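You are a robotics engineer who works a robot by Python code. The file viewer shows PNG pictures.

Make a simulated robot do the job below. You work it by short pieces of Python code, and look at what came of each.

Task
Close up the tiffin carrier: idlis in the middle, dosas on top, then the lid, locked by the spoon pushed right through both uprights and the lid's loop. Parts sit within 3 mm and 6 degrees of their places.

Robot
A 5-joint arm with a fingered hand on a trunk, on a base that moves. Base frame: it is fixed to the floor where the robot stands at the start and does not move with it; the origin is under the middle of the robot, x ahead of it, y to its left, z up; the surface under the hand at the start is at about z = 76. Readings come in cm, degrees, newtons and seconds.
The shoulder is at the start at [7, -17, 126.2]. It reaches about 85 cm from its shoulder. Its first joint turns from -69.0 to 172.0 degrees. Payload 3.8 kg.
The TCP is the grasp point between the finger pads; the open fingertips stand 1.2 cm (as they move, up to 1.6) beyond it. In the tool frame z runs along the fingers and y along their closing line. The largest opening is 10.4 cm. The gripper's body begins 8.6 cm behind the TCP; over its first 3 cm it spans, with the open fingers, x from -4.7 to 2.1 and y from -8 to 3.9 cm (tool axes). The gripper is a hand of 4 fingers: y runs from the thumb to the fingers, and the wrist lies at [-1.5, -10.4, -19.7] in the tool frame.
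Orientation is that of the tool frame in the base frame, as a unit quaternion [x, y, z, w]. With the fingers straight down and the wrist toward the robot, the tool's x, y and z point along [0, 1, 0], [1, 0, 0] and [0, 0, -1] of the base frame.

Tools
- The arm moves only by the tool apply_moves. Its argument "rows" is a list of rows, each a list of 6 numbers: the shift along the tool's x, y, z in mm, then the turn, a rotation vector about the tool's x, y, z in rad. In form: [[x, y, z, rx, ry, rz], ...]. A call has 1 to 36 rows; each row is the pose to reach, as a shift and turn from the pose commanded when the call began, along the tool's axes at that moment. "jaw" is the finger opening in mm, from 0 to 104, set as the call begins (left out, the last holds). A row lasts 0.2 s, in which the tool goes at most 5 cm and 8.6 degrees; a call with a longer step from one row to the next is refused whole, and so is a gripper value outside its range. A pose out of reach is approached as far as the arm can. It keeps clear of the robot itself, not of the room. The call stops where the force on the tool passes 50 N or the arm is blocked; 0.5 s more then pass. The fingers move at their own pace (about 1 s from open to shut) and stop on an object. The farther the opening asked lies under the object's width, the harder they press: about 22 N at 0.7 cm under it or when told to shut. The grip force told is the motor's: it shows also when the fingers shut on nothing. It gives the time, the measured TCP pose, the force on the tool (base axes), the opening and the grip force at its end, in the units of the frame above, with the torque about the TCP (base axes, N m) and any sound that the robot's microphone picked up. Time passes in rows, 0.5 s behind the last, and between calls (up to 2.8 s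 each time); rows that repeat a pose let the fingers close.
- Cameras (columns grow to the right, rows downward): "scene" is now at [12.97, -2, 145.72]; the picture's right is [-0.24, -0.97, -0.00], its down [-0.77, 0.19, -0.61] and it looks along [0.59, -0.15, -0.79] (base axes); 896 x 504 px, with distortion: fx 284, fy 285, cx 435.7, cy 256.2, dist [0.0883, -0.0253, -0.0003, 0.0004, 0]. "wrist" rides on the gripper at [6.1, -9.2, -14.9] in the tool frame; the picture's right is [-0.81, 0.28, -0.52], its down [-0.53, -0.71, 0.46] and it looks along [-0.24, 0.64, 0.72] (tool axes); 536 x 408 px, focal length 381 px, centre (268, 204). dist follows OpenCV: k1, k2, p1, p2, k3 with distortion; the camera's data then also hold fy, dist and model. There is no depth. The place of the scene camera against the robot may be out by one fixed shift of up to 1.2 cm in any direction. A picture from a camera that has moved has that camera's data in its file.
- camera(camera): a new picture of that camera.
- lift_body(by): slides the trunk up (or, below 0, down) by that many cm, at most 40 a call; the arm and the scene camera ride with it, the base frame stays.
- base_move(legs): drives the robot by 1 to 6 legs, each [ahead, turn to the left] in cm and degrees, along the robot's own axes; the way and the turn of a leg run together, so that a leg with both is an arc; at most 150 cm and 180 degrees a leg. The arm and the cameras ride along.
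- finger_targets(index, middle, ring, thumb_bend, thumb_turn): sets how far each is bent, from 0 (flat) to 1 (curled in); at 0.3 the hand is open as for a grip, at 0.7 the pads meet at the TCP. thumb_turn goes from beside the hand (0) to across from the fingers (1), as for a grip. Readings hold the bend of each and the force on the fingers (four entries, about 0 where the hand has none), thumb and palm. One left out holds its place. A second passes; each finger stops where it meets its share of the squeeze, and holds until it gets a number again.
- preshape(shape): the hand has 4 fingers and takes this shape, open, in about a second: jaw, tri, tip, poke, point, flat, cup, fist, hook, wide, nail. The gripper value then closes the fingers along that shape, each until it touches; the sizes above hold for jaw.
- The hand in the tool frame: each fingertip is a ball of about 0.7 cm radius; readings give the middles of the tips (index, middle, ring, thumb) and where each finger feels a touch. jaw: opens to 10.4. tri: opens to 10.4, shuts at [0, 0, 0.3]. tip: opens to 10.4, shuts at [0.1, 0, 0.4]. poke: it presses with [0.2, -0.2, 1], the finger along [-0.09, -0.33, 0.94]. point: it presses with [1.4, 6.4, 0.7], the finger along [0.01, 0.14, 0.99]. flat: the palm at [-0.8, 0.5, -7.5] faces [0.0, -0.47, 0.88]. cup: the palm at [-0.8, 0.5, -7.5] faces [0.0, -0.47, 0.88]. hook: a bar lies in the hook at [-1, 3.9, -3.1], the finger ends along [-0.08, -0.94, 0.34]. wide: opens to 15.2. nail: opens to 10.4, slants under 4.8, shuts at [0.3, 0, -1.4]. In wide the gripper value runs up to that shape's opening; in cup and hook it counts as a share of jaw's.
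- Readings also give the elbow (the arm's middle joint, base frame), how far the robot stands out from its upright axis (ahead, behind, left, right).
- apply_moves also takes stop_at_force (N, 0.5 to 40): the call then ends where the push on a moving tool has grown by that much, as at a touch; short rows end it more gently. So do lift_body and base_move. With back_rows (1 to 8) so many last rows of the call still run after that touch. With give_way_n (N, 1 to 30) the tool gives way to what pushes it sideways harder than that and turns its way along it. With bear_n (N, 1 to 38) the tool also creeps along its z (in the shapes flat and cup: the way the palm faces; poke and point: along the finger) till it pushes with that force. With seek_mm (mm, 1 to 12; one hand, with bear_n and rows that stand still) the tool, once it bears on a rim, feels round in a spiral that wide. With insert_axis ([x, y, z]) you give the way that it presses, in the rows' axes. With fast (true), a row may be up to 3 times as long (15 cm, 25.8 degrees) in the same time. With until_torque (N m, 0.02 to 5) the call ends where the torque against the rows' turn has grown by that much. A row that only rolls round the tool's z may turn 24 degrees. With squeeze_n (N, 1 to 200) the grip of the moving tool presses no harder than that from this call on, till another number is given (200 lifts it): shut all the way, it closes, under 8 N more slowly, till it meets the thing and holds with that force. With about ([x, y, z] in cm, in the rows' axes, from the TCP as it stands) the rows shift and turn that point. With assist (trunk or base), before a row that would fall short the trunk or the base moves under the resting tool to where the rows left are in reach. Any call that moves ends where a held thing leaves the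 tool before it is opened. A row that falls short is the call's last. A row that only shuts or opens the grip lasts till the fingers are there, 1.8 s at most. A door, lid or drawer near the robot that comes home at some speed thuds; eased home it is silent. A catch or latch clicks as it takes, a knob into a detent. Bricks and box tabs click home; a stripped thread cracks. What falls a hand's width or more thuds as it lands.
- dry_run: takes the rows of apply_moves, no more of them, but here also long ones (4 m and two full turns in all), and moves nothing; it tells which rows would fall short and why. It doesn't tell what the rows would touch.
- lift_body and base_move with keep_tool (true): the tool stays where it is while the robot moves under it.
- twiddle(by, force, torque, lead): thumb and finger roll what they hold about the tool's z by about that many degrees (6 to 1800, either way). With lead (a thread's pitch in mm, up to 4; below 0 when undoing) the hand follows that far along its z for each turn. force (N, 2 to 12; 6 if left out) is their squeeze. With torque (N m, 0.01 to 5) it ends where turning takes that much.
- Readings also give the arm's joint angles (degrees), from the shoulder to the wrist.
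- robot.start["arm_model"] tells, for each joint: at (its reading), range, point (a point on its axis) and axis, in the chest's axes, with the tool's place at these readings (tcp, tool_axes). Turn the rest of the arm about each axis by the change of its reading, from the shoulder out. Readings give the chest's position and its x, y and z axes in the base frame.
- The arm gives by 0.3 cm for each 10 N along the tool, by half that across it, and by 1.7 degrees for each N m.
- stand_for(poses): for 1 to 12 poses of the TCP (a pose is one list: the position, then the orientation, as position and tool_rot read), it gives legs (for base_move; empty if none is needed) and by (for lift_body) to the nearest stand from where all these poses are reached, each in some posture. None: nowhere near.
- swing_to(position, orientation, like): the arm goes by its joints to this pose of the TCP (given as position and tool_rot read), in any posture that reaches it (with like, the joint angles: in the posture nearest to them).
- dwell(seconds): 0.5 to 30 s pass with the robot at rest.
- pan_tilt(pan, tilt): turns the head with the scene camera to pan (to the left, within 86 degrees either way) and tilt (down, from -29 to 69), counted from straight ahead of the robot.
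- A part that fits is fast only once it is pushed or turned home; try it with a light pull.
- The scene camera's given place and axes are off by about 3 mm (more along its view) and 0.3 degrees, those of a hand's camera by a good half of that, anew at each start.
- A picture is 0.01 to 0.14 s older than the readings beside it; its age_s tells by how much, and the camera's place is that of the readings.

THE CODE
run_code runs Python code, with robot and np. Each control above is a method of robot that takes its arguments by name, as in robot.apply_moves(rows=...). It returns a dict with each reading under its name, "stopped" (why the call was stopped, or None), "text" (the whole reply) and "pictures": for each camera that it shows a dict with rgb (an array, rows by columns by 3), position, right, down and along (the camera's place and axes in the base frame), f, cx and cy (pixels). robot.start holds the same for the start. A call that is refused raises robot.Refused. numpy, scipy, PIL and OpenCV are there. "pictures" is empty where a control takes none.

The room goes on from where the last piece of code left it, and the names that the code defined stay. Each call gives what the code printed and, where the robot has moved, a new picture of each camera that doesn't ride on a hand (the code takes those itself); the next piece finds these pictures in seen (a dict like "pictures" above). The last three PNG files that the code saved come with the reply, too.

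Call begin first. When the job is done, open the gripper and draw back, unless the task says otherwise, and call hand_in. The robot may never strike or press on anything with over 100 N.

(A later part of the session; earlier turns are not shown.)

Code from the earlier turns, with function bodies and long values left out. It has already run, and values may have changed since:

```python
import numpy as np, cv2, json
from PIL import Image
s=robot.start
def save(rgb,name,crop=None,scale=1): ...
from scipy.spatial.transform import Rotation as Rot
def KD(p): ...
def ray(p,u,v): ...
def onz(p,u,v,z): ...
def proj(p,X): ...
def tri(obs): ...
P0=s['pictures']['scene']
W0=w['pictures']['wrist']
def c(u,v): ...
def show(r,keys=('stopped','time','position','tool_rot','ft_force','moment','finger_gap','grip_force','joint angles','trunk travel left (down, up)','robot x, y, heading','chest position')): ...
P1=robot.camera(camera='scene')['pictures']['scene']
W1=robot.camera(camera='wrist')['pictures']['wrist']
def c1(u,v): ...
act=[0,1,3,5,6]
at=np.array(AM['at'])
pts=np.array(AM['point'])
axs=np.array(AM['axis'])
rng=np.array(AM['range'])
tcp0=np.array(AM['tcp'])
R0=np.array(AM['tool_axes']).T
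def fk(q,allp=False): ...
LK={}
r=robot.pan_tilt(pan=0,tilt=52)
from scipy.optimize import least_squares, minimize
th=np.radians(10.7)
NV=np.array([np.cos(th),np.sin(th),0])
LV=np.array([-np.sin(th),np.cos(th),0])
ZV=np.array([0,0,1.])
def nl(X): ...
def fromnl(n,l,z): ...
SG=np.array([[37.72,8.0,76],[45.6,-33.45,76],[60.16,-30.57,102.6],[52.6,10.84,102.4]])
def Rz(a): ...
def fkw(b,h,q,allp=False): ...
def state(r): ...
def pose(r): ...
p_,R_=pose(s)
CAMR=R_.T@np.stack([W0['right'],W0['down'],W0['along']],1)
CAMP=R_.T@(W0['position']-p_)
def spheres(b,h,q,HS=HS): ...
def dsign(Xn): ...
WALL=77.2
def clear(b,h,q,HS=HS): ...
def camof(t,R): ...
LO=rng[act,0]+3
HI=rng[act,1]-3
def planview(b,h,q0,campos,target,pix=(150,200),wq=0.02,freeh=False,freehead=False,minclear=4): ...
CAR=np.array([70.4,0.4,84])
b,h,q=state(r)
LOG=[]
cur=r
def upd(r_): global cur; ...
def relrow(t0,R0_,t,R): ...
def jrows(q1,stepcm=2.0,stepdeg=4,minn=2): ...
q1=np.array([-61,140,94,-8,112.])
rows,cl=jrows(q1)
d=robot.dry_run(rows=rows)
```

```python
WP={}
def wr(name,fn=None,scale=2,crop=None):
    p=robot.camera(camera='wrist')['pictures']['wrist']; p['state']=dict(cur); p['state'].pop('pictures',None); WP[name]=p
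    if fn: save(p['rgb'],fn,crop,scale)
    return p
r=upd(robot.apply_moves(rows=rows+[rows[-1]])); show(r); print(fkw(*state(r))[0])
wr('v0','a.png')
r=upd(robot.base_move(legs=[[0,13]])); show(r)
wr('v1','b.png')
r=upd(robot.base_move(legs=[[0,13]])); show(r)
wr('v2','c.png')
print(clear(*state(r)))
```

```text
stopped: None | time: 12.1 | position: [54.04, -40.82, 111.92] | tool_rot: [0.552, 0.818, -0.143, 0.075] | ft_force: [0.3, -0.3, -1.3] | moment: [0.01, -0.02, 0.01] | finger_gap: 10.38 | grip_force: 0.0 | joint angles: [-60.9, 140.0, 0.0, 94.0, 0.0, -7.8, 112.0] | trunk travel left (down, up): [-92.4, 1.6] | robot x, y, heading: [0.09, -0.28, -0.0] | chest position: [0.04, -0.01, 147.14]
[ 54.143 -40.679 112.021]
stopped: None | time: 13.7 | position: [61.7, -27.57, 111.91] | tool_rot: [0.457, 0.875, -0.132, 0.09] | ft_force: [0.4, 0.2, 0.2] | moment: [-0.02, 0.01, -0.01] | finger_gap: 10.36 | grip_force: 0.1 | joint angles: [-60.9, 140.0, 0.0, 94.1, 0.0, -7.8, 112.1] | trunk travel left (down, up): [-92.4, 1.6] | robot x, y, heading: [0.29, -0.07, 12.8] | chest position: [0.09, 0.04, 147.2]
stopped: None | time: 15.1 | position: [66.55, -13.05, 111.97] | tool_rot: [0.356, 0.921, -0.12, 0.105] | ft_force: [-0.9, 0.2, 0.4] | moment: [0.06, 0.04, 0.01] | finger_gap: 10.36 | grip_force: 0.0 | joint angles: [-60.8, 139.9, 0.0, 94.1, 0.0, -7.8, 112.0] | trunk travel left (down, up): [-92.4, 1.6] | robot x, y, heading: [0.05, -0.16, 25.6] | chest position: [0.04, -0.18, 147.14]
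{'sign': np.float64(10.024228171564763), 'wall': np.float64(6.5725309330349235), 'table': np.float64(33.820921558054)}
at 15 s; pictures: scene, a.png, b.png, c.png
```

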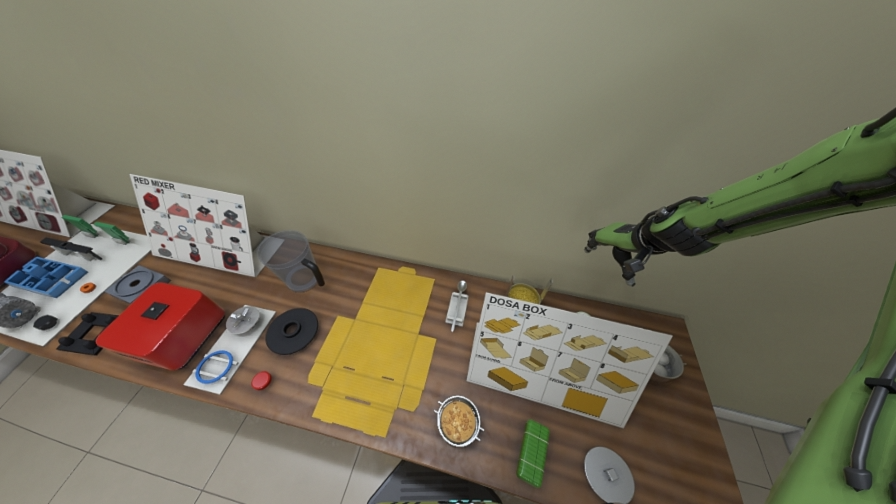

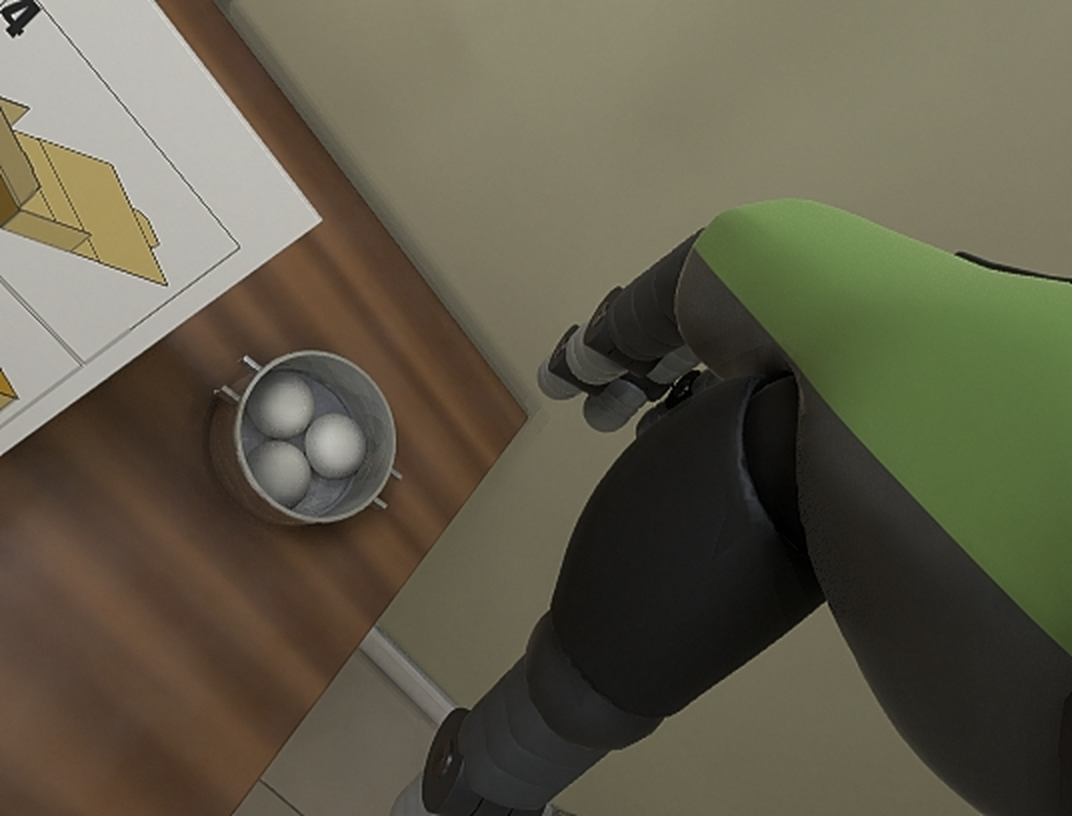

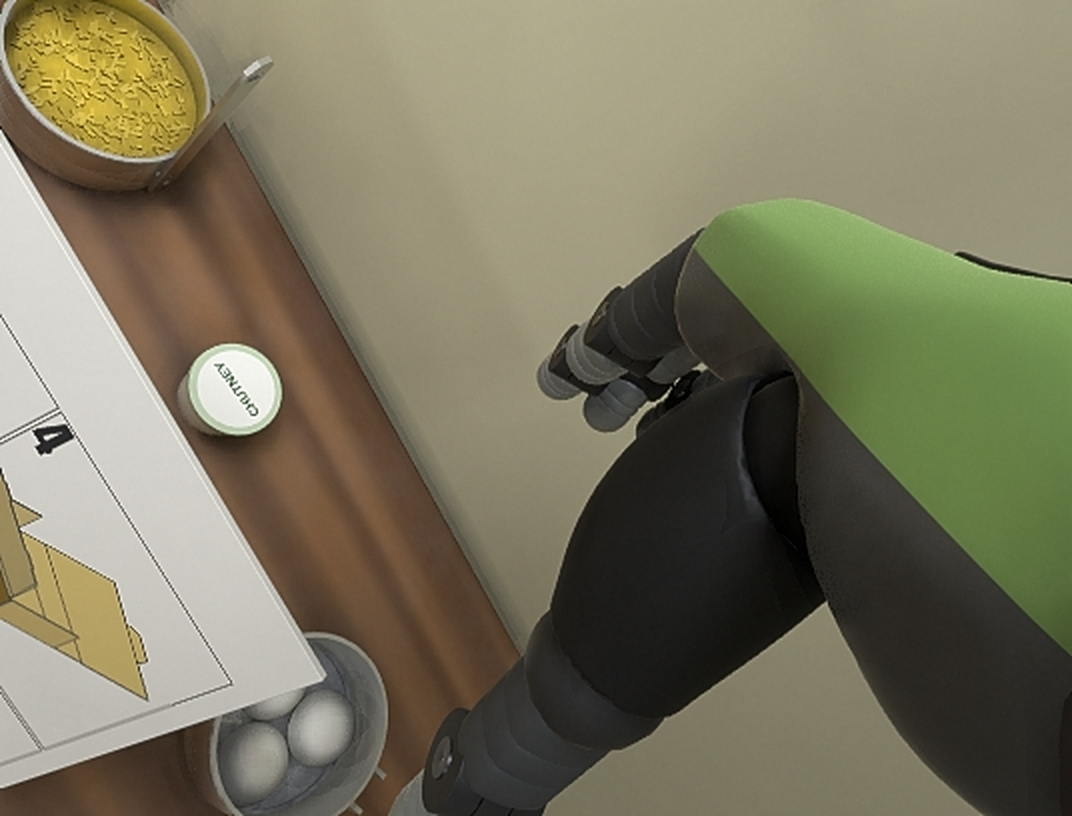

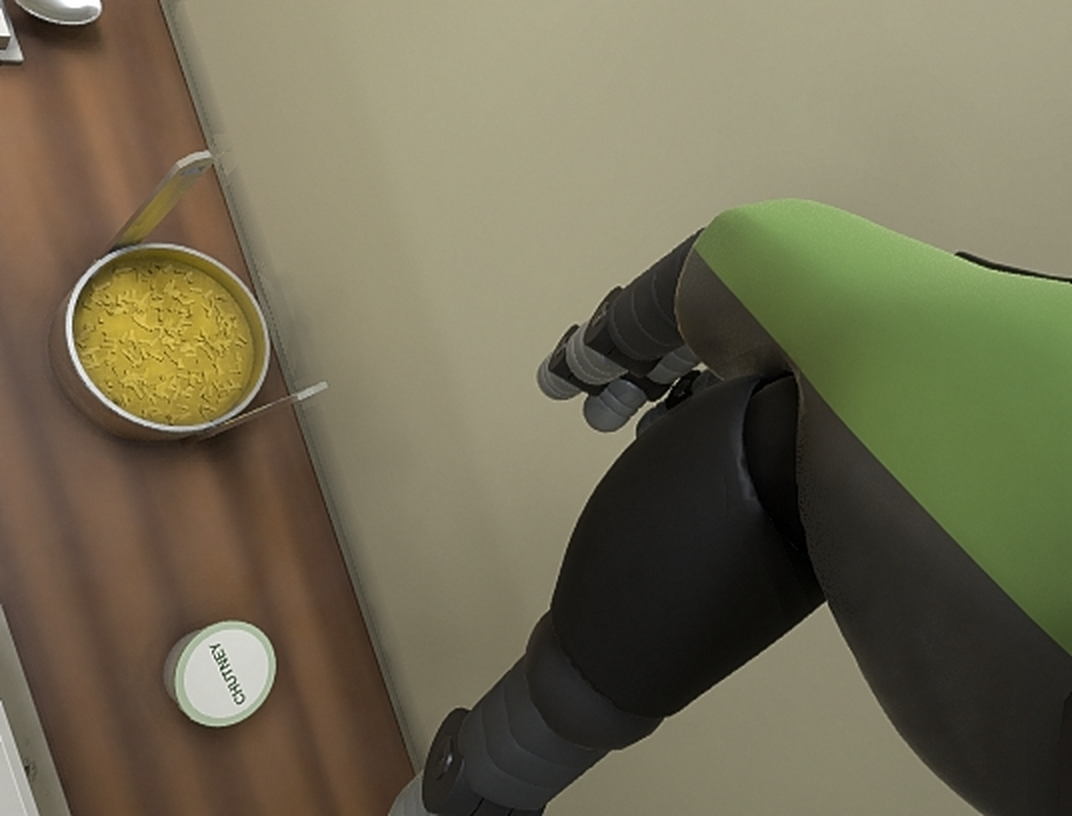

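```python
from PIL import ImageDraw
def zoom(p,box,scale,fn=None,curves=(),pts=(),grid=20,gamma=1.0):
    a=np.asarray(p['rgb']).astype(float)
    if gamma!=1: a=255*(a/255)**gamma
    im=Image.fromarray(a.astype(np.uint8)).crop(box); im=im.resize((int(im.width*scale),int(im.height*scale)),Image.BICUBIC)
    d=ImageDraw.Draw(im)
    T=lambda uv:((uv[0]+.5-box[0])*scale,(uv[1]+.5-box[1])*scale)
    if grid:
        for u in range(-(-box[0]//grid)*grid,box[2],grid): x=T((u,0))[0]; d.line([x,0,x,8],fill='cyan'); d.text((x+2,8),str(u),fill='cyan')
        for v in range(-(-box[1]//grid)*grid,box[3],grid): y=T((0,v))[1]; d.line([0,y,8,y],fill='cyan'); d.text((10,y-5),str(v),fill='cyan')
    cols=['red','lime','blue','magenta','yellow','cyan']
    for i,C in enumerate(curves):
        uv=proj(p,C); d.line([T(x) for x in uv],fill=cols[i%6],width=1)
    for x in pts:
        x=T(x if len(x)==2 else proj(p,x)[0]); d.ellipse([x[0]-2,x[1]-2,x[0]+2,x[1]+2],outline='red')
    if fn: im.save(fn)
    return im
def circ(cx,cy,z,r,n=73):
    a=np.linspace(0,2*np.pi,n); return np.stack([cx+r*np.cos(a),cy+r*np.sin(a),np.full(n,z)],1)
zoom(WP['v2'],(10,60,180,230),6,'a.png')
zoom(WP['v1'],(0,0,160,120),6,'b.png')
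zoom(WP['v0'],(95,165,215,275),8,'c.png')
```

```text
at 15 s; pictures: a.png, b.png, c.png
```

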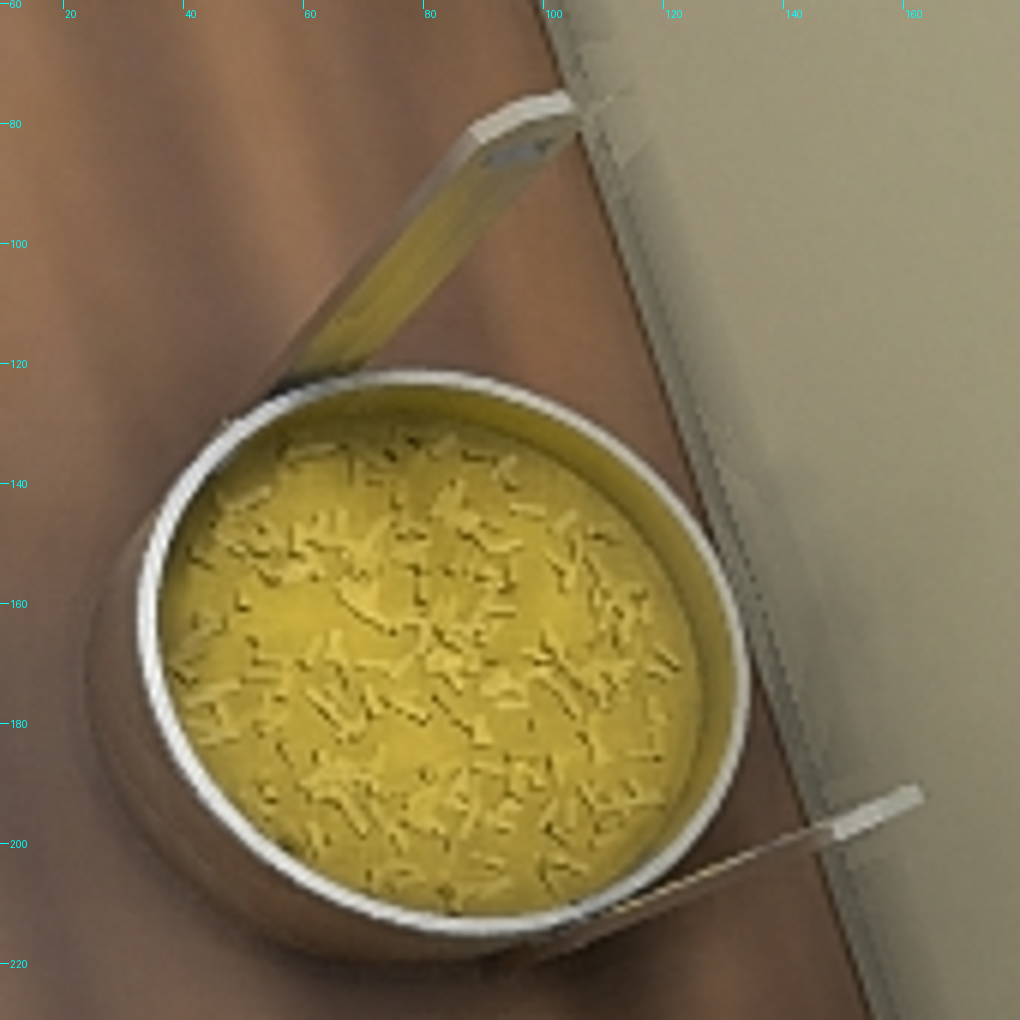

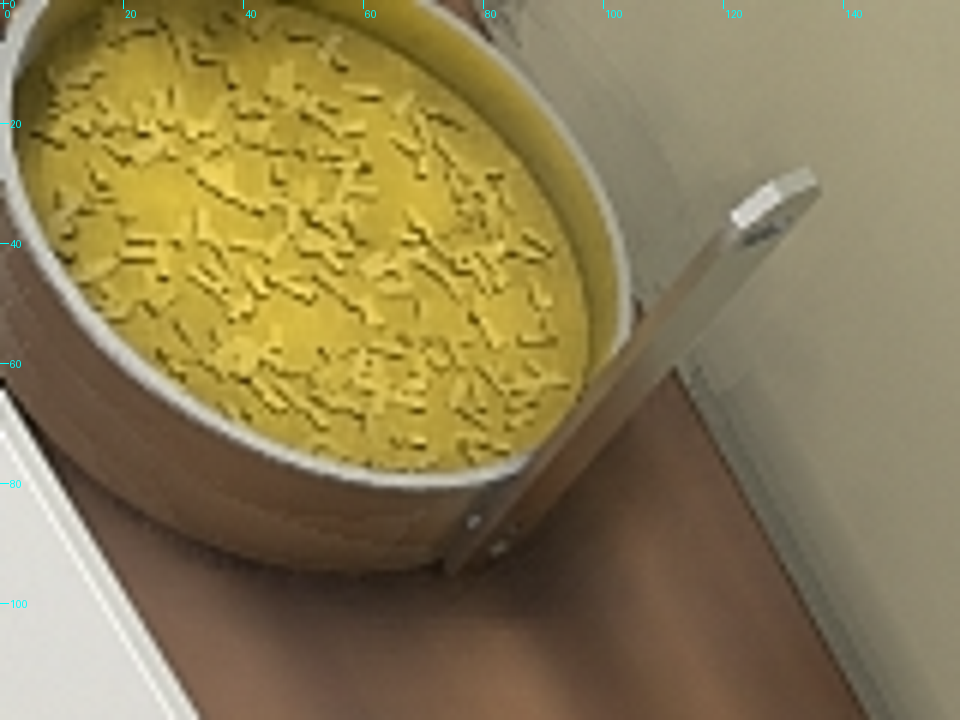

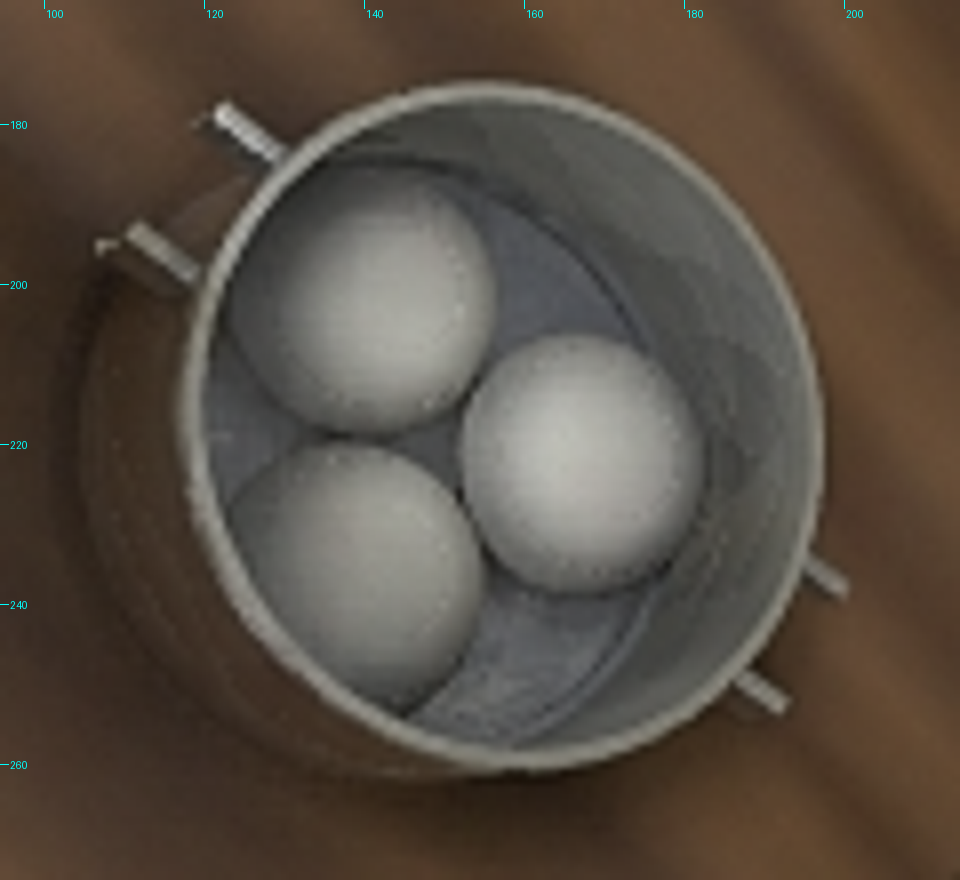

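```python
def zp(box,scale,L): return [(box[0]+u/scale-.5,box[1]+v/scale-.5) for u,v in L]
def fitcirc(obs,x0,fix={}):
    def f(x):
        x=x.copy()
        for k,v in fix.items(): x[k]=v
        res=[]
        for p,L in obs:
            for u,v in L:
                X=onz(p,u,v,x[2]); res.append(np.hypot(X[0]-x[0],X[1]-x[1])-x[3])
        return np.array(res)
    o=least_squares(f,np.array(x0,float)); x=o.x
    for k,v in fix.items(): x[k]=v
    return x,np.sqrt(np.mean(o.fun**2))
Lv2=zp((10,60),6,[(138,610),(170,495),(260,405),(410,369),(560,402),(680,495),(750,680),(700,832),(600,912),(480,936),(320,898),(195,790)])
Lv1=zp((0,0),6,[(430,0),(530,82),(600,180),(632,285),(420,489),(300,468),(180,402),(70,300),(3,190)])
print('bottom rim',fitcirc([(WP['v2'],Lv2),(WP['v1'],Lv1)],[70,0,81,5]))
print('bottom rim single',fitcirc([(WP['v2'],Lv2)],[70,0,81,5]))
print('base',fitcirc([(WP['v2'],zp((10,60),6,[(86,660),(110,555),(105,765),(200,885),(330,950),(430,962)])),(WP['v1'],zp((0,0),6,[(100,485),(200,545),(330,572),(420,566)]))],[70,0,76,5],{2:76.2}))
print('upR top',tri([(WP['v2'],*zp((10,60),6,[(880,810)])[0]),(WP['v1'],*zp((0,0),6,[(775,190)])[0])]))
print('upL top',tri([(WP['v2'],*zp((10,60),6,[(520,106)])[0]),(P0,*c(266,226)),(P1,*c1(316,248))]))
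Li=zp((95,165),8,[(480,82),(340,118),(230,230),(180,410),(215,585),(320,705),(540,772),(700,715),(800,580),(825,440),(780,265),(650,128)])
WP['w1']=W1;WP['w0']=W0
zoom(W1,(140,180,250,285),8,'a.png')
zoom(W0,(200,85,330,220),7,'b.png')
print(fitcirc([(WP['v0'],Li)],[66,-40,81,5],{2:81}))
```

```text
bottom rim (array([69.46 ,  0.059, 81.736,  5.465]), np.float64(0.044423131554239145))
bottom rim single (array([ 54.04, -11.35, 125.67,   0.  ]), np.float64(6.455971251298386e-08))
base (array([69.944,  0.632, 76.2  ,  5.666]), np.float64(0.047921425449018826))
upR top (array([71.238, -5.423, 93.312]), [0.03392388211936329, 0.03392388211937347])
upL top (array([67.333,  5.682, 92.91 ]), [0.2347605127123389, 0.035138402022739976, 0.26755964355544753])
(array([ 67.438, -39.634,  81.   ,   5.605]), np.float64(0.04693622308864288))
at 15 s; pictures: a.png, b.png
```

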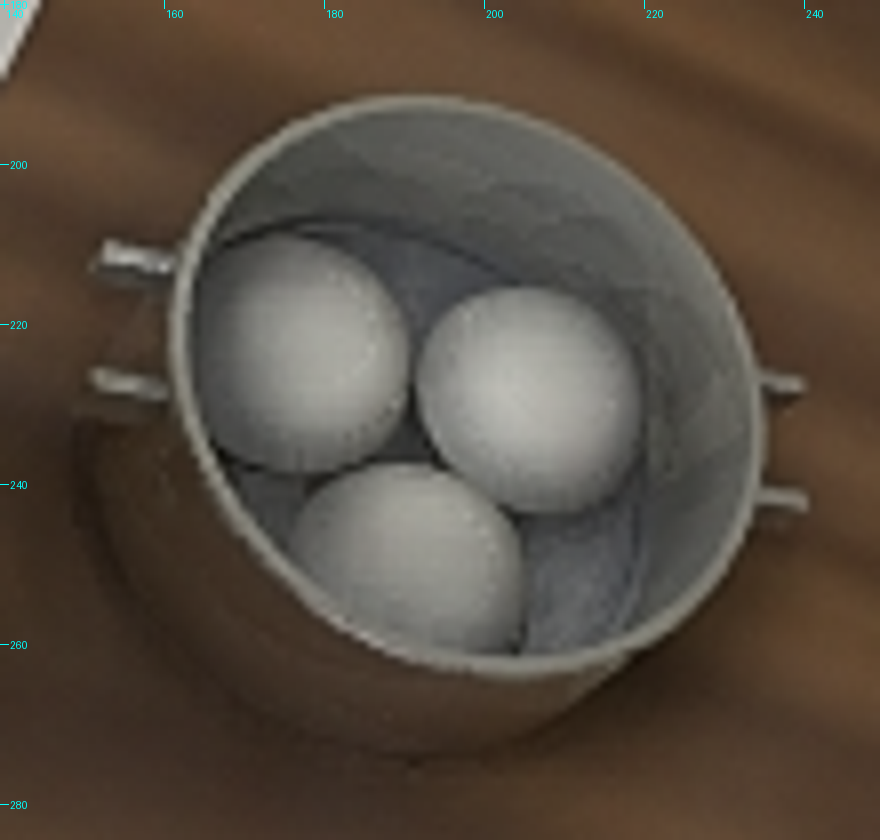

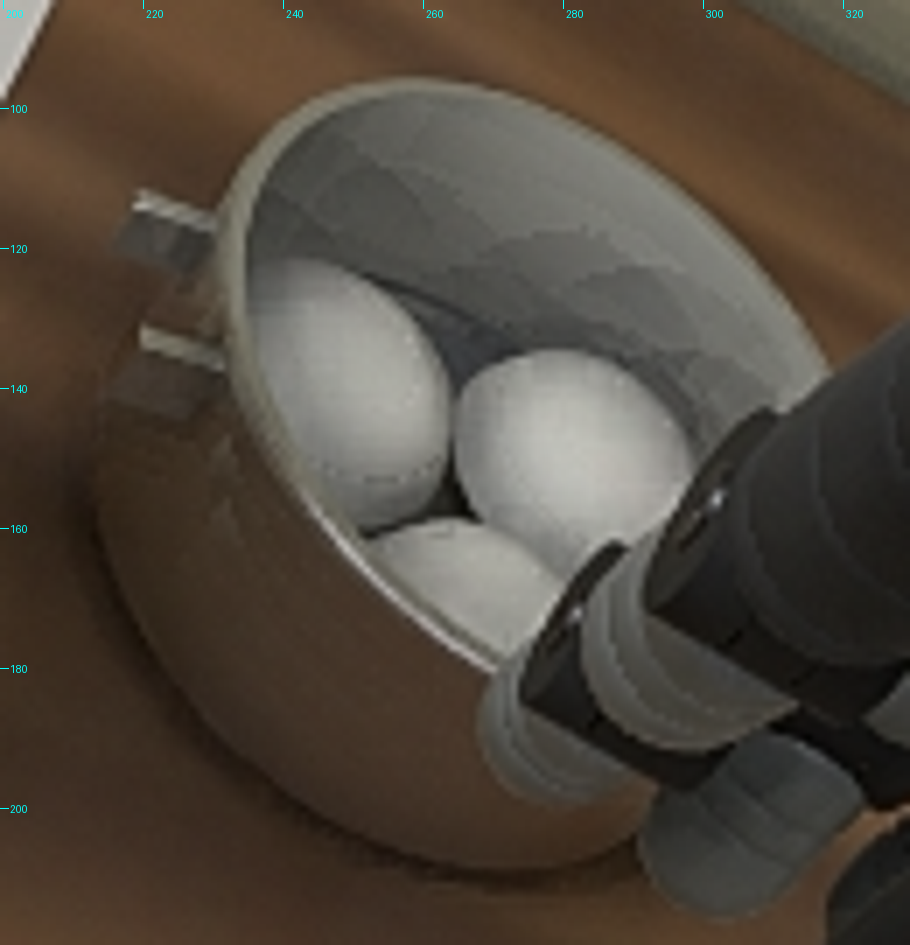

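```python
Lw1=zp((140,180),8,[(410,94),(280,125),(200,210),(168,330),(205,490),(310,610),(520,677),(650,648),(735,565),(766,430),(720,275),(580,142)])
Lw0=zp((200,85),7,[(410,76),(290,115),(218,240),(250,420),(350,565),(470,665),(550,105),(700,212),(810,340)])
x,e=fitcirc([(WP['v0'],Li),(W1,Lw1),(W0,Lw0)],[67,-40,81,5.5]);print('idli rim',x,e,nl(np.r_[x[:2],0])); IDL=x
print('idli base',fitcirc([(W0,zp((200,85),7,[(95,490),(125,600),(220,740),(370,840),(520,870),(620,845)])),(W1,zp((140,180),8,[(88,450),(120,560),(230,690),(400,760),(520,735)]))],[67,-40,76,5.5]))
E=[tri([(WP['v0'],*zp((95,165),8,[a])[0]),(W1,*zp((140,180),8,[b_])[0])]+([(W0,*zp((200,85),7,[c_])[0])] if c_ else [])) for a,b_,c_ in [((218,108),(102,250),(135,197)),((130,228),(92,377),(142,333)),((848,590),(805,387),None),((787,710),(807,504),None)]]
for e in E: print(e)
r=upd(robot.base_move(legs=[[0,7]])); show(r)
wr('v3','a.png'); print(clear(*state(r)))
```

```text
idli rim [ 67.408 -39.648  81.06    5.599] 0.05241806860755889 [ 58.875 -51.474   0.   ]
idli base (array([ 67.465, -39.682,  76.703,   5.525]), np.float64(0.057720734209214225))
(array([ 65.845, -33.101,  80.751]), [0.04463974881193027, 0.012708865729351423, 0.05668581273099654])
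(array([ 63.59 , -34.078,  80.899]), [0.05188485961728746, 0.028376265392808294, 0.0780024424306473])
(array([ 71.272, -45.224,  80.565]), [0.05174937634402257, 0.051749376344034315])
(array([ 69.259, -46.292,  80.227]), [0.0011537751584435995, 0.0011537751584414974])
stopped: None | time: 16.6 | position: [67.66, -4.82, 112.06] | tool_rot: [0.298, 0.941, -0.115, 0.112] | ft_force: [0.1, 0.7, 0.0] | moment: [-0.01, -0.03, -0.01] | finger_gap: 10.36 | grip_force: 0.1 | joint angles: [-60.8, 139.8, 0.0, 94.2, 0.0, -7.8, 111.9] | trunk travel left (down, up): [-92.4, 1.6] | robot x, y, heading: [-0.48, 0.17, 32.7] | chest position: [0.02, 0.16, 147.15]
{'sign': np.float64(11.521415574038068), 'wall': np.float64(4.288367866776196), 'table': np.float64(33.77381812017054)}
at 17 s; pictures: scene, a.png
```

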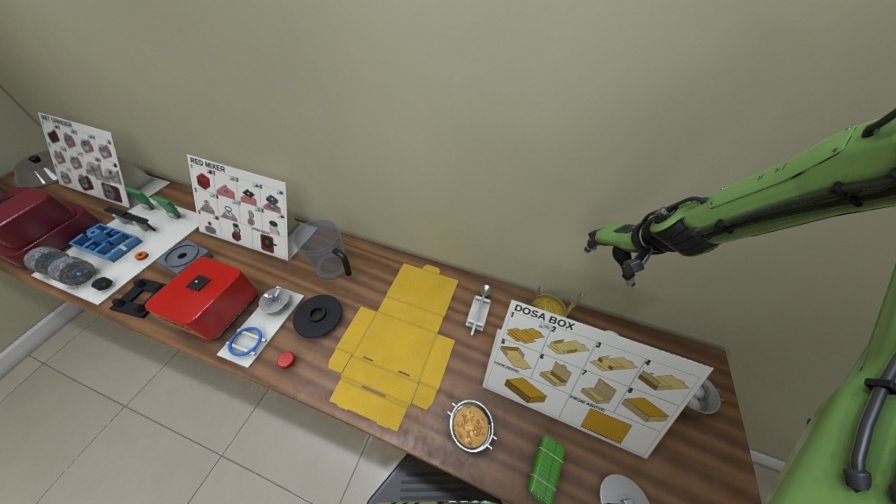

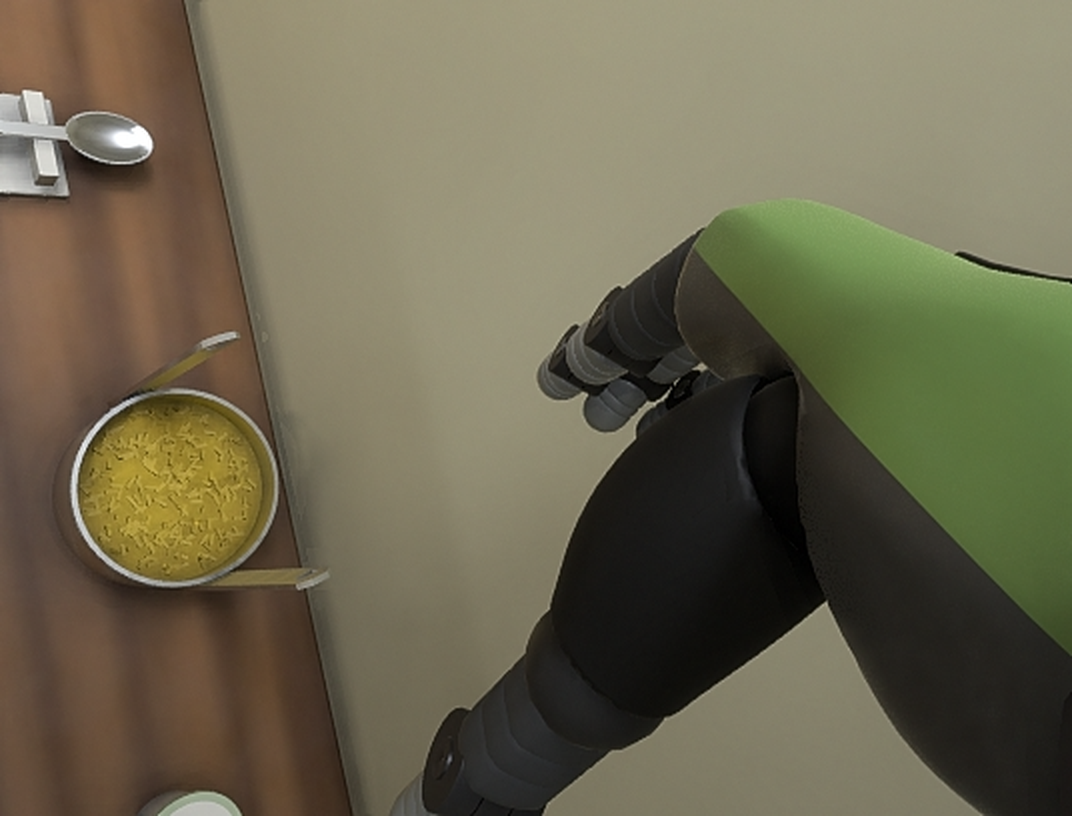

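```python
zoom(WP['v3'],(15,150,180,310),6,'a.png')
zoom(WP['v3'],(0,30,110,110),8,'b.png')
for k in ['v0','v1','v2','v3']:
    p=WP[k];t,R=pose(p['state']); print(k,R.T@(p['position']-t), np.degrees(Rot.from_matrix(CAMR.T@R.T@np.stack([p['right'],p['down'],p['along']],1)).as_rotvec()))
```

```text
v0 [  6.259  -9.141 -14.954] [-0.007  0.004 -0.081]
v1 [  6.183  -9.043 -15.011] [-0.221  0.02  -0.117]
v2 [  6.317  -9.298 -14.856] [-0.075 -0.129 -0.1  ]
v3 [  6.47   -9.22  -14.927] [-0.203  0.002  0.03 ]
at 17 s; pictures: a.png, b.png
```

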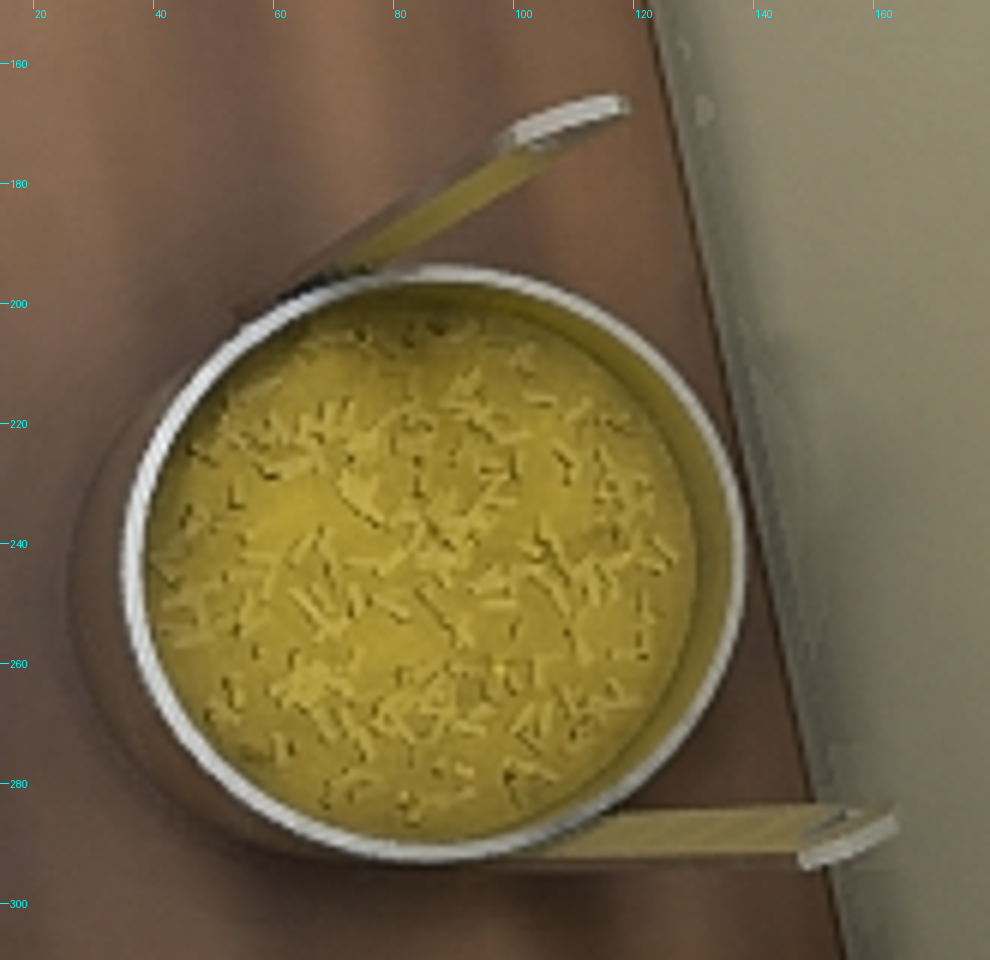

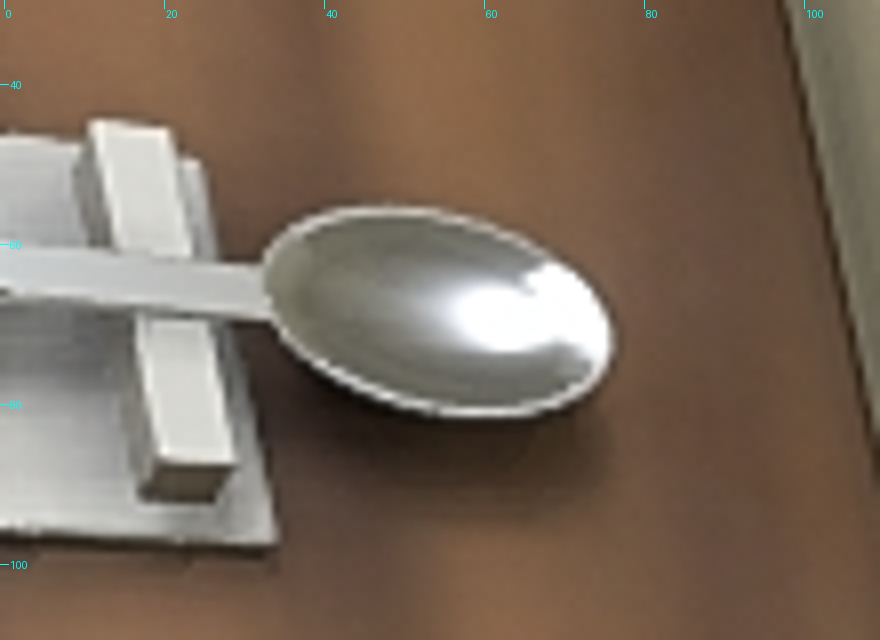

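```python
Lv3=zp((15,150),6,[(120,570),(150,440),(240,330),(440,264),(580,302),(690,395),(747,550),(710,690),(630,790),(430,862),(280,822),(165,715)])
x,e=fitcirc([(WP['v2'],Lv2),(WP['v1'],Lv1),(WP['v3'],Lv3)],[70,0,81,5]);print(x,e,nl(np.r_[x[:2],0]))
for p,L in [(WP['v2'],Lv2),(WP['v1'],Lv1),(WP['v3'],Lv3)]: print(fitcirc([(p,L)],[70,0,81,5],{2:81.2}))
UR=tri([(WP['v2'],*zp((10,60),6,[(880,810)])[0]),(WP['v1'],*zp((0,0),6,[(775,190)])[0]),(WP['v3'],*zp((15,150),6,[(850,843)])[0])])
UL=tri([(WP['v2'],*zp((10,60),6,[(520,106)])[0]),(WP['v3'],*zp((15,150),6,[(565,115)])[0])]);print(UR,UL)
for z in (92.5,93):
    a=onz(WP['v3'],*zp((15,150),6,[(850,843)])[0],z);b_=onz(WP['v3'],*zp((15,150),6,[(565,115)])[0],z);print(a,b_,np.linalg.norm(a-b_),np.degrees(np.arctan2(*(b_-a)[[1,0]])),(a+b_)/2)
print('width',onz(WP['v3'],*zp((15,150),6,[(798,865)])[0],92.5)-onz(WP['v3'],*zp((15,150),6,[(900,820)])[0],92.5))
print('table far edge',[nl(onz(WP['v3'],u/2,v/2,76)) for u,v in [(185,0),(235,235),(352,810)]],[nl(onz(WP['v0'],u/2,v/2,76)) for u,v in [(215,0),(528,417)]])
print('chutney',tri([(WP['v1'],235/2,390/2),(WP['v2'],226/2,674/2)]))
print('spoon handle w',onz(WP['v3'],*zp((0,30),8,[(200,260)])[0],78.5)-onz(WP['v3'],*zp((0,30),8,[(205,315)])[0],78.5))
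print([nl(onz(WP['v3'],*zp((0,30),8,[a])[0],78.5)) for a in [(265,292),(612,340),(410,207),(470,418),(0,272)]])
```

```text
[69.455  0.107 81.666  5.464] 0.05618607646255917 [ 68.267 -12.791   0.   ]
(array([69.623,  0.206, 81.2  ,  5.541]), np.float64(0.03272727014557046))
(array([69.745,  0.28 , 81.2  ,  5.506]), np.float64(0.033669582870095485))
(array([69.551,  0.188, 81.2  ,  5.5  ]), np.float64(0.03375292450627554))
(array([71.297, -5.366, 93.179]), [0.0321242925686202, 0.055313611744497504, 0.04191311282563568]) (array([66.984,  5.317, 93.261]), [0.001035070627181866, 0.0010350706271630842])
[71.599 -5.358 92.5  ] [67.264  5.546 92.5  ] 11.733932500177037 111.68146799772363 [69.431  0.094 92.5  ]
[71.349 -5.344 93.   ] [67.079  5.396 93.   ] 11.557694403148242 111.68146799772357 [69.214  0.026 93.   ]
width [-1.679 -0.537  0.   ]
table far edge [array([76.2  , 20.835, 76.   ]), array([76.569,  3.857, 76.   ]), array([ 77.07 , -36.069,  76.   ])] [array([ 77.322, -24.665,  76.   ]), array([ 77.851, -64.638,  76.   ])]
chutney (array([ 70.579, -19.241,  80.26 ]), [0.026689384038522935, 0.02668938403853939])
spoon handle w [-0.093  0.825  0.   ]
[array([66.471,  8.692, 78.5  ]), array([71.202,  8.596, 78.5  ]), array([68.633, 10.331, 78.5  ]), array([68.93 ,  7.076, 78.5  ]), array([63.242,  8.512, 78.5  ])]
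at 17 s; pictures: none, as the robot has not moved
```

```python
from scipy.optimize import brentq
S0=pts[1].copy(); a2_0=axs[1]/np.linalg.norm(axs[1]); e0=axs[3]/np.linalg.norm(axs[3]); u0=np.cross(e0,a2_0)
Ev=pts[3]-S0; LU=Ev@u0; OFF=Ev@a2_0; LF=np.linalg.norm(pts[5]-pts[3]); print(LU,OFF,Ev@e0,LF)
WT=R0.T@(pts[5]-tcp0); DT=R0.T@axs[6]/np.linalg.norm(axs[6]); ET=R0.T@e0; print(WT,DT)
def sang(a,b,ax): return np.degrees(np.arctan2(np.cross(a,b)@ax,a@b-(a@ax)*(b@ax)))
wrap=lambda a:(a+180)%360-180
YV=np.array([0,-1.,0]); f0=(pts[5]-pts[3])/LF; d0=axs[6]/np.linalg.norm(axs[6])
def ikall(b,t,R,hs=np.arange(60,175,1.0),lim=True):
    B=Rz(b[2]);Rc=B.T@R;W=B.T@(t+R@WT-np.array([b[0],b[1],0]));d=Rc@DT
    def geo(h,s1,s2):
        h=np.atleast_1d(h);Wv=W-S0-h[:,None]*ZV
        e=s1*np.cross(d,Wv);e/=np.linalg.norm(e,axis=1)[:,None]
        a2=s2*np.cross(e,YV);a2/=np.linalg.norm(a2,axis=1)[:,None]
        E=LU*np.cross(e,a2)+OFF*a2
        return np.linalg.norm(Wv-E,axis=1)-LF,e,a2,E,Wv
    out=[]
    for s1 in(1,-1):
      for s2 in(1,-1):
        g=geo(hs,s1,s2)[0]
        for i in np.where(g[:-1]*g[1:]<0)[0]:
            h=hs[i]+(hs[i+1]-hs[i])*g[i]/(g[i]-g[i+1])
            gg,e,a2,E,Wv=[x[0] for x in geo(h,s1,s2)]
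            if abs(gg)>.1: continue
            dq1=sang(a2_0,a2,YV);R1=Rot.from_rotvec(YV*np.radians(dq1)).as_matrix()
            dq2=sang(R1@e0,e,a2);R2=Rot.from_rotvec(a2*np.radians(dq2)).as_matrix()@R1
            dq3=sang(R2@f0,Wv-E,e);R3=Rot.from_rotvec(e*np.radians(dq3)).as_matrix()@R2
            dq4=sang(R3@d0,d,e);dq5=sang(e,Rc@ET,d)
            q=wrap(at[act]+np.array([dq1,dq2,dq3,dq4,dq5]))
            if lim and (np.any(q<rng[act,0]+1) or np.any(q>rng[act,1]-1)): continue
            out.append((h,q))
    return out
def jac(b,h,q):
    t,R=fkw(b,h,q);J=np.zeros((6,6));J[2,5]=1
    for i in range(5):
        qq=q.copy();qq[i]+=.1;t2,R2=fkw(b,h,qq);J[:3,i]=(t2-t)/.1;J[3:,i]=np.degrees(Rot.from_matrix(R2@R.T).as_rotvec())/.1
    return J
def sens(b,h,q):
    Ji=np.linalg.inv(jac(b,h,q)); return Ji[5],np.abs(Ji[:5]).max()
def toolR(yaw,lean=0,pitch=0):
    return Rz(yaw)@R0ideal@Rot.from_euler('y',lean,degrees=True).as_matrix()@Rot.from_euler('x',pitch,degrees=True).as_matrix()
R0ideal=np.array([[0,1,0],[1,0,0],[0,0,-1.]])
print(ikall(state(cur)[0],*pose(cur)),state(cur))
CC=np.array([69.5,0.15,0])
import time;t0=time.time();res=[]
for yaw in (22,45,65):
  for lean in (-15,0,15):
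    R=toolR(yaw,lean);t=CC+[0,0,84.3];best=[]
    for bn in (0,4):
      for bl in np.arange(-45,25,5):
        for be in np.arange(-10,101,10):
            b=np.r_[fromnl(bn,bl,0)[:2],be]
            for h,q in ikall(b,t,R,np.arange(95,136,1.)):
                cl=clear(b,h,q);sh,sj=sens(b,h,q)
                best.append((round(cl['sign'],1),round(cl['wall'],1),bn,bl,be,round(h,1),q.round(0),sh.round(1),round(sj,1)))
    best.sort(key=lambda x:-x[0]);print(yaw,lean,len(best))
    for x in best[:4]: print('   ',*x)
print(time.time()-t0)
```

```text
33.95779255375276 -2.967022337827095 0.0017330713520173284 28.501977124403137
[ -1.493 -10.438 -19.721] [-0.     0.602  0.799]
[(np.float64(147.00344561438473), array([-60.703, 139.935,  93.666,  -7.151, 111.844]))] (array([ 0.02,  0.16, 32.7 ]), 147.15, array([-60.8, 139.8,  94.2,  -7.8, 111.9]))
22 -15 41
    -0.6 1.1 0 15 60 131.7 [-63.  86.  76. -18. 111.] [-0.6 -0.3  1.   0.1 -0.1  0.1] 2.4
    -0.6 1.1 0 20 50 128.2 [-64.  97.  76. -14. 113.] [-0.6 -0.1  1.  -0.1  0.1 -0.1] 2.0
    -0.6 1.1 0 20 60 132.2 [-59.  79.  67. -10. 103.] [-0.9 -0.2  1.   0.2 -0.3  0.1] 2.6
    -0.6 1.1 4 10 60 132.8 [-63.  86.  89. -31. 111.] [-0.4 -0.4  1.   0.2 -0.   0.1] 3.6
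22 0 69
    0.5 0.9 0 -10 80 134.7 [-62.  79.  82. -24. 129.] [-0.4 -0.6  1.   0.4 -0.2  0.2] 3.4
    0.5 0.9 0 -5 70 132.1 [-62.  88.  86. -22. 129.] [-0.4 -0.5  1.   0.1  0.   0.1] 2.8
    0.5 0.9 0 0 40 121.9 [-65. 134.  92. -17. 150.] [-0.4  0.   1.  -0.8  0.2 -0.5] 2.2
    0.5 0.9 0 0 50 125.5 [-65. 116.  91. -19. 140.] [-0.3 -0.1  1.  -0.4  0.2 -0.2] 2.2
22 15 103
    1.3 0.8 0 -30 80 127.0 [-64. 105.  90. -25. 162.] [-0.2 -0.3  1.  -0.3  0.1 -0.1] 2.9
    1.3 0.8 0 -25 70 124.4 [-62. 112.  94. -24. 161.] [-0.2 -0.3  1.  -0.4  0.1 -0.2] 2.6
    1.3 0.8 4 -30 80 127.7 [-63. 103.  99. -33. 160.] [-0.  -0.3  1.  -0.3  0.2 -0.1] 3.5
    1.3 0.8 4 -30 90 132.8 [-55.  79.  91. -30. 143.] [-0.2 -1.   1.   0.5 -0.1  0.2] 4.7
45 -15 73
    -0.3 1.3 0 -20 90 134.3 [-63.  80.  85. -30. 112.] [-0.3 -0.8  1.   0.4 -0.1  0.3] 4.9
    -0.3 1.3 0 -15 80 132.3 [-62.  87.  89. -30. 109.] [-0.2 -0.6  1.   0.2  0.1  0.1] 4.1
    -0.3 1.3 0 -10 70 129.9 [-62.  95.  93. -29. 108.] [-0.2 -0.4  1.  -0.   0.1  0. ] 3.3
    -0.3 1.3 0 -5 40 119.6 [-63. 142.  97. -21. 130.] [-0.4  0.1  1.  -1.   0.1 -0.6] 2.2
45 0 101
    2.4 0.8 0 -35 100 132.9 [-63.  83.  76. -16. 131.] [-0.3 -0.6  1.   0.2 -0.   0.1] 2.9
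    2.4 0.8 0 -30 90 131.2 [-62.  89.  82. -18. 128.] [-0.3 -0.5  1.   0.   0.   0. ] 2.7
    2.4 0.8 0 -25 60 120.6 [-63. 134.  93. -15. 147.] [-0.4 -0.2  1.  -0.7 -0.1 -0.4] 2.1
    2.4 0.8 0 -25 70 124.8 [-63. 116.  92. -18. 137.] [-0.3 -0.3  1.  -0.4  0.  -0.2] 2.3
45 15 127
    3.9 0.4 0 -45 80 117.1 [-58. 123.  81.  -3. 160.] [-0.5 -0.6  1.  -0.5 -0.2 -0.3] 2.2
    3.9 0.4 0 -45 90 122.5 [-58. 105.  78.  -4. 150.] [-0.4 -0.6  1.  -0.2 -0.1 -0.1] 2.2
    3.9 0.4 0 -45 100 127.6 [-55.  88.  70.  -2. 141.] [-0.5 -0.8  1.   0.1 -0.1 -0. ] 2.2
    3.9 0.4 0 -40 80 119.7 [-56. 113.  84.  -5. 150.] [-0.4 -0.6  1.  -0.3 -0.1 -0.2] 2.2
65 -15 101
    1.3 2.2 0 -35 90 128.7 [-64. 100.  86. -23. 114.] [-0.2 -0.4  1.  -0.2  0.1 -0.1] 2.9
    1.3 2.2 0 -35 100 133.2 [-58.  80.  78. -19. 101.] [-0.3 -0.8  1.   0.4 -0.   0.2] 3.5
    1.3 2.2 0 -30 60 119.1 [-64. 144.  92. -18. 132.] [-0.5  0.   1.  -1.  -0.3 -0.7] 2.1
    1.3 2.2 0 -30 70 123.0 [-64. 127.  93. -22. 123.] [-0.3 -0.1  1.  -0.7 -0.  -0.4] 2.3
65 0 129
    3.0 1.5 0 -45 70 110.6 [-57. 143.  77.   8. 147.] [-0.7 -0.8  1.  -0.8 -0.6 -0.6] 2.3
    3.0 1.5 0 -45 80 117.8 [-61. 126.  78.   1. 139.] [-0.5 -0.6  1.  -0.5 -0.3 -0.3] 2.2
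    3.0 1.5 0 -45 90 122.9 [-61. 110.  76.  -2. 131.] [-0.4 -0.6  1.  -0.2 -0.1 -0.2] 2.2
    3.0 1.5 0 -45 100 127.4 [-59.  93.  70.  -1. 122.] [-0.4 -0.7  1.   0.  -0.1 -0.1] 2.2
65 15 127
    5.5 1.0 0 -45 90 119.3 [-51. 102.  69.  17. 130.] [-0.7 -1.   1.  -0.1 -0.3 -0.2] 2.4
    5.5 1.0 0 -45 100 125.5 [-51.  86.  61.  19. 122.] [-0.7 -0.9  1.   0.1 -0.3 -0.2] 2.4
    5.5 1.0 0 -40 80 115.7 [-50. 110.  76.  17. 131.] [-0.7 -1.   1.  -0.2 -0.3 -0.2] 2.4
    5.5 1.0 0 -40 90 123.1 [-51.  94.  69.  17. 122.] [-0.7 -0.9  1.   0.  -0.2 -0.2] 2.3
11.350905418395996
at 17 s; pictures: none, as the robot has not moved
```

```python
r=upd(robot.base_move(legs=[[-55,0]])); show(r); print(r['stands out'])
robot.pan_tilt(pan=-25,tilt=55)
P3=robot.camera(camera='scene')['pictures']['scene']; save(P3['rgb'],'a.png',None,1.6)
wr('v4','b.png')
```

```text
stopped: None | time: 20.2 | position: [21.41, -34.4, 112.02] | tool_rot: [0.295, 0.942, -0.114, 0.113] | ft_force: [-0.2, 0.1, -0.1] | moment: [-0.02, -0.05, 0.01] | finger_gap: 10.36 | grip_force: 0.0 | joint angles: [-60.8, 139.9, 0.0, 94.1, 0.0, -7.8, 111.9] | trunk travel left (down, up): [-92.4, 1.6] | robot x, y, heading: [-45.94, -29.92, 33.3] | chest position: [-46.18, -30.06, 147.2]
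[61.9, 27.2, 30.9, 46.5]
at 22 s; pictures: scene, a.png, b.png
```

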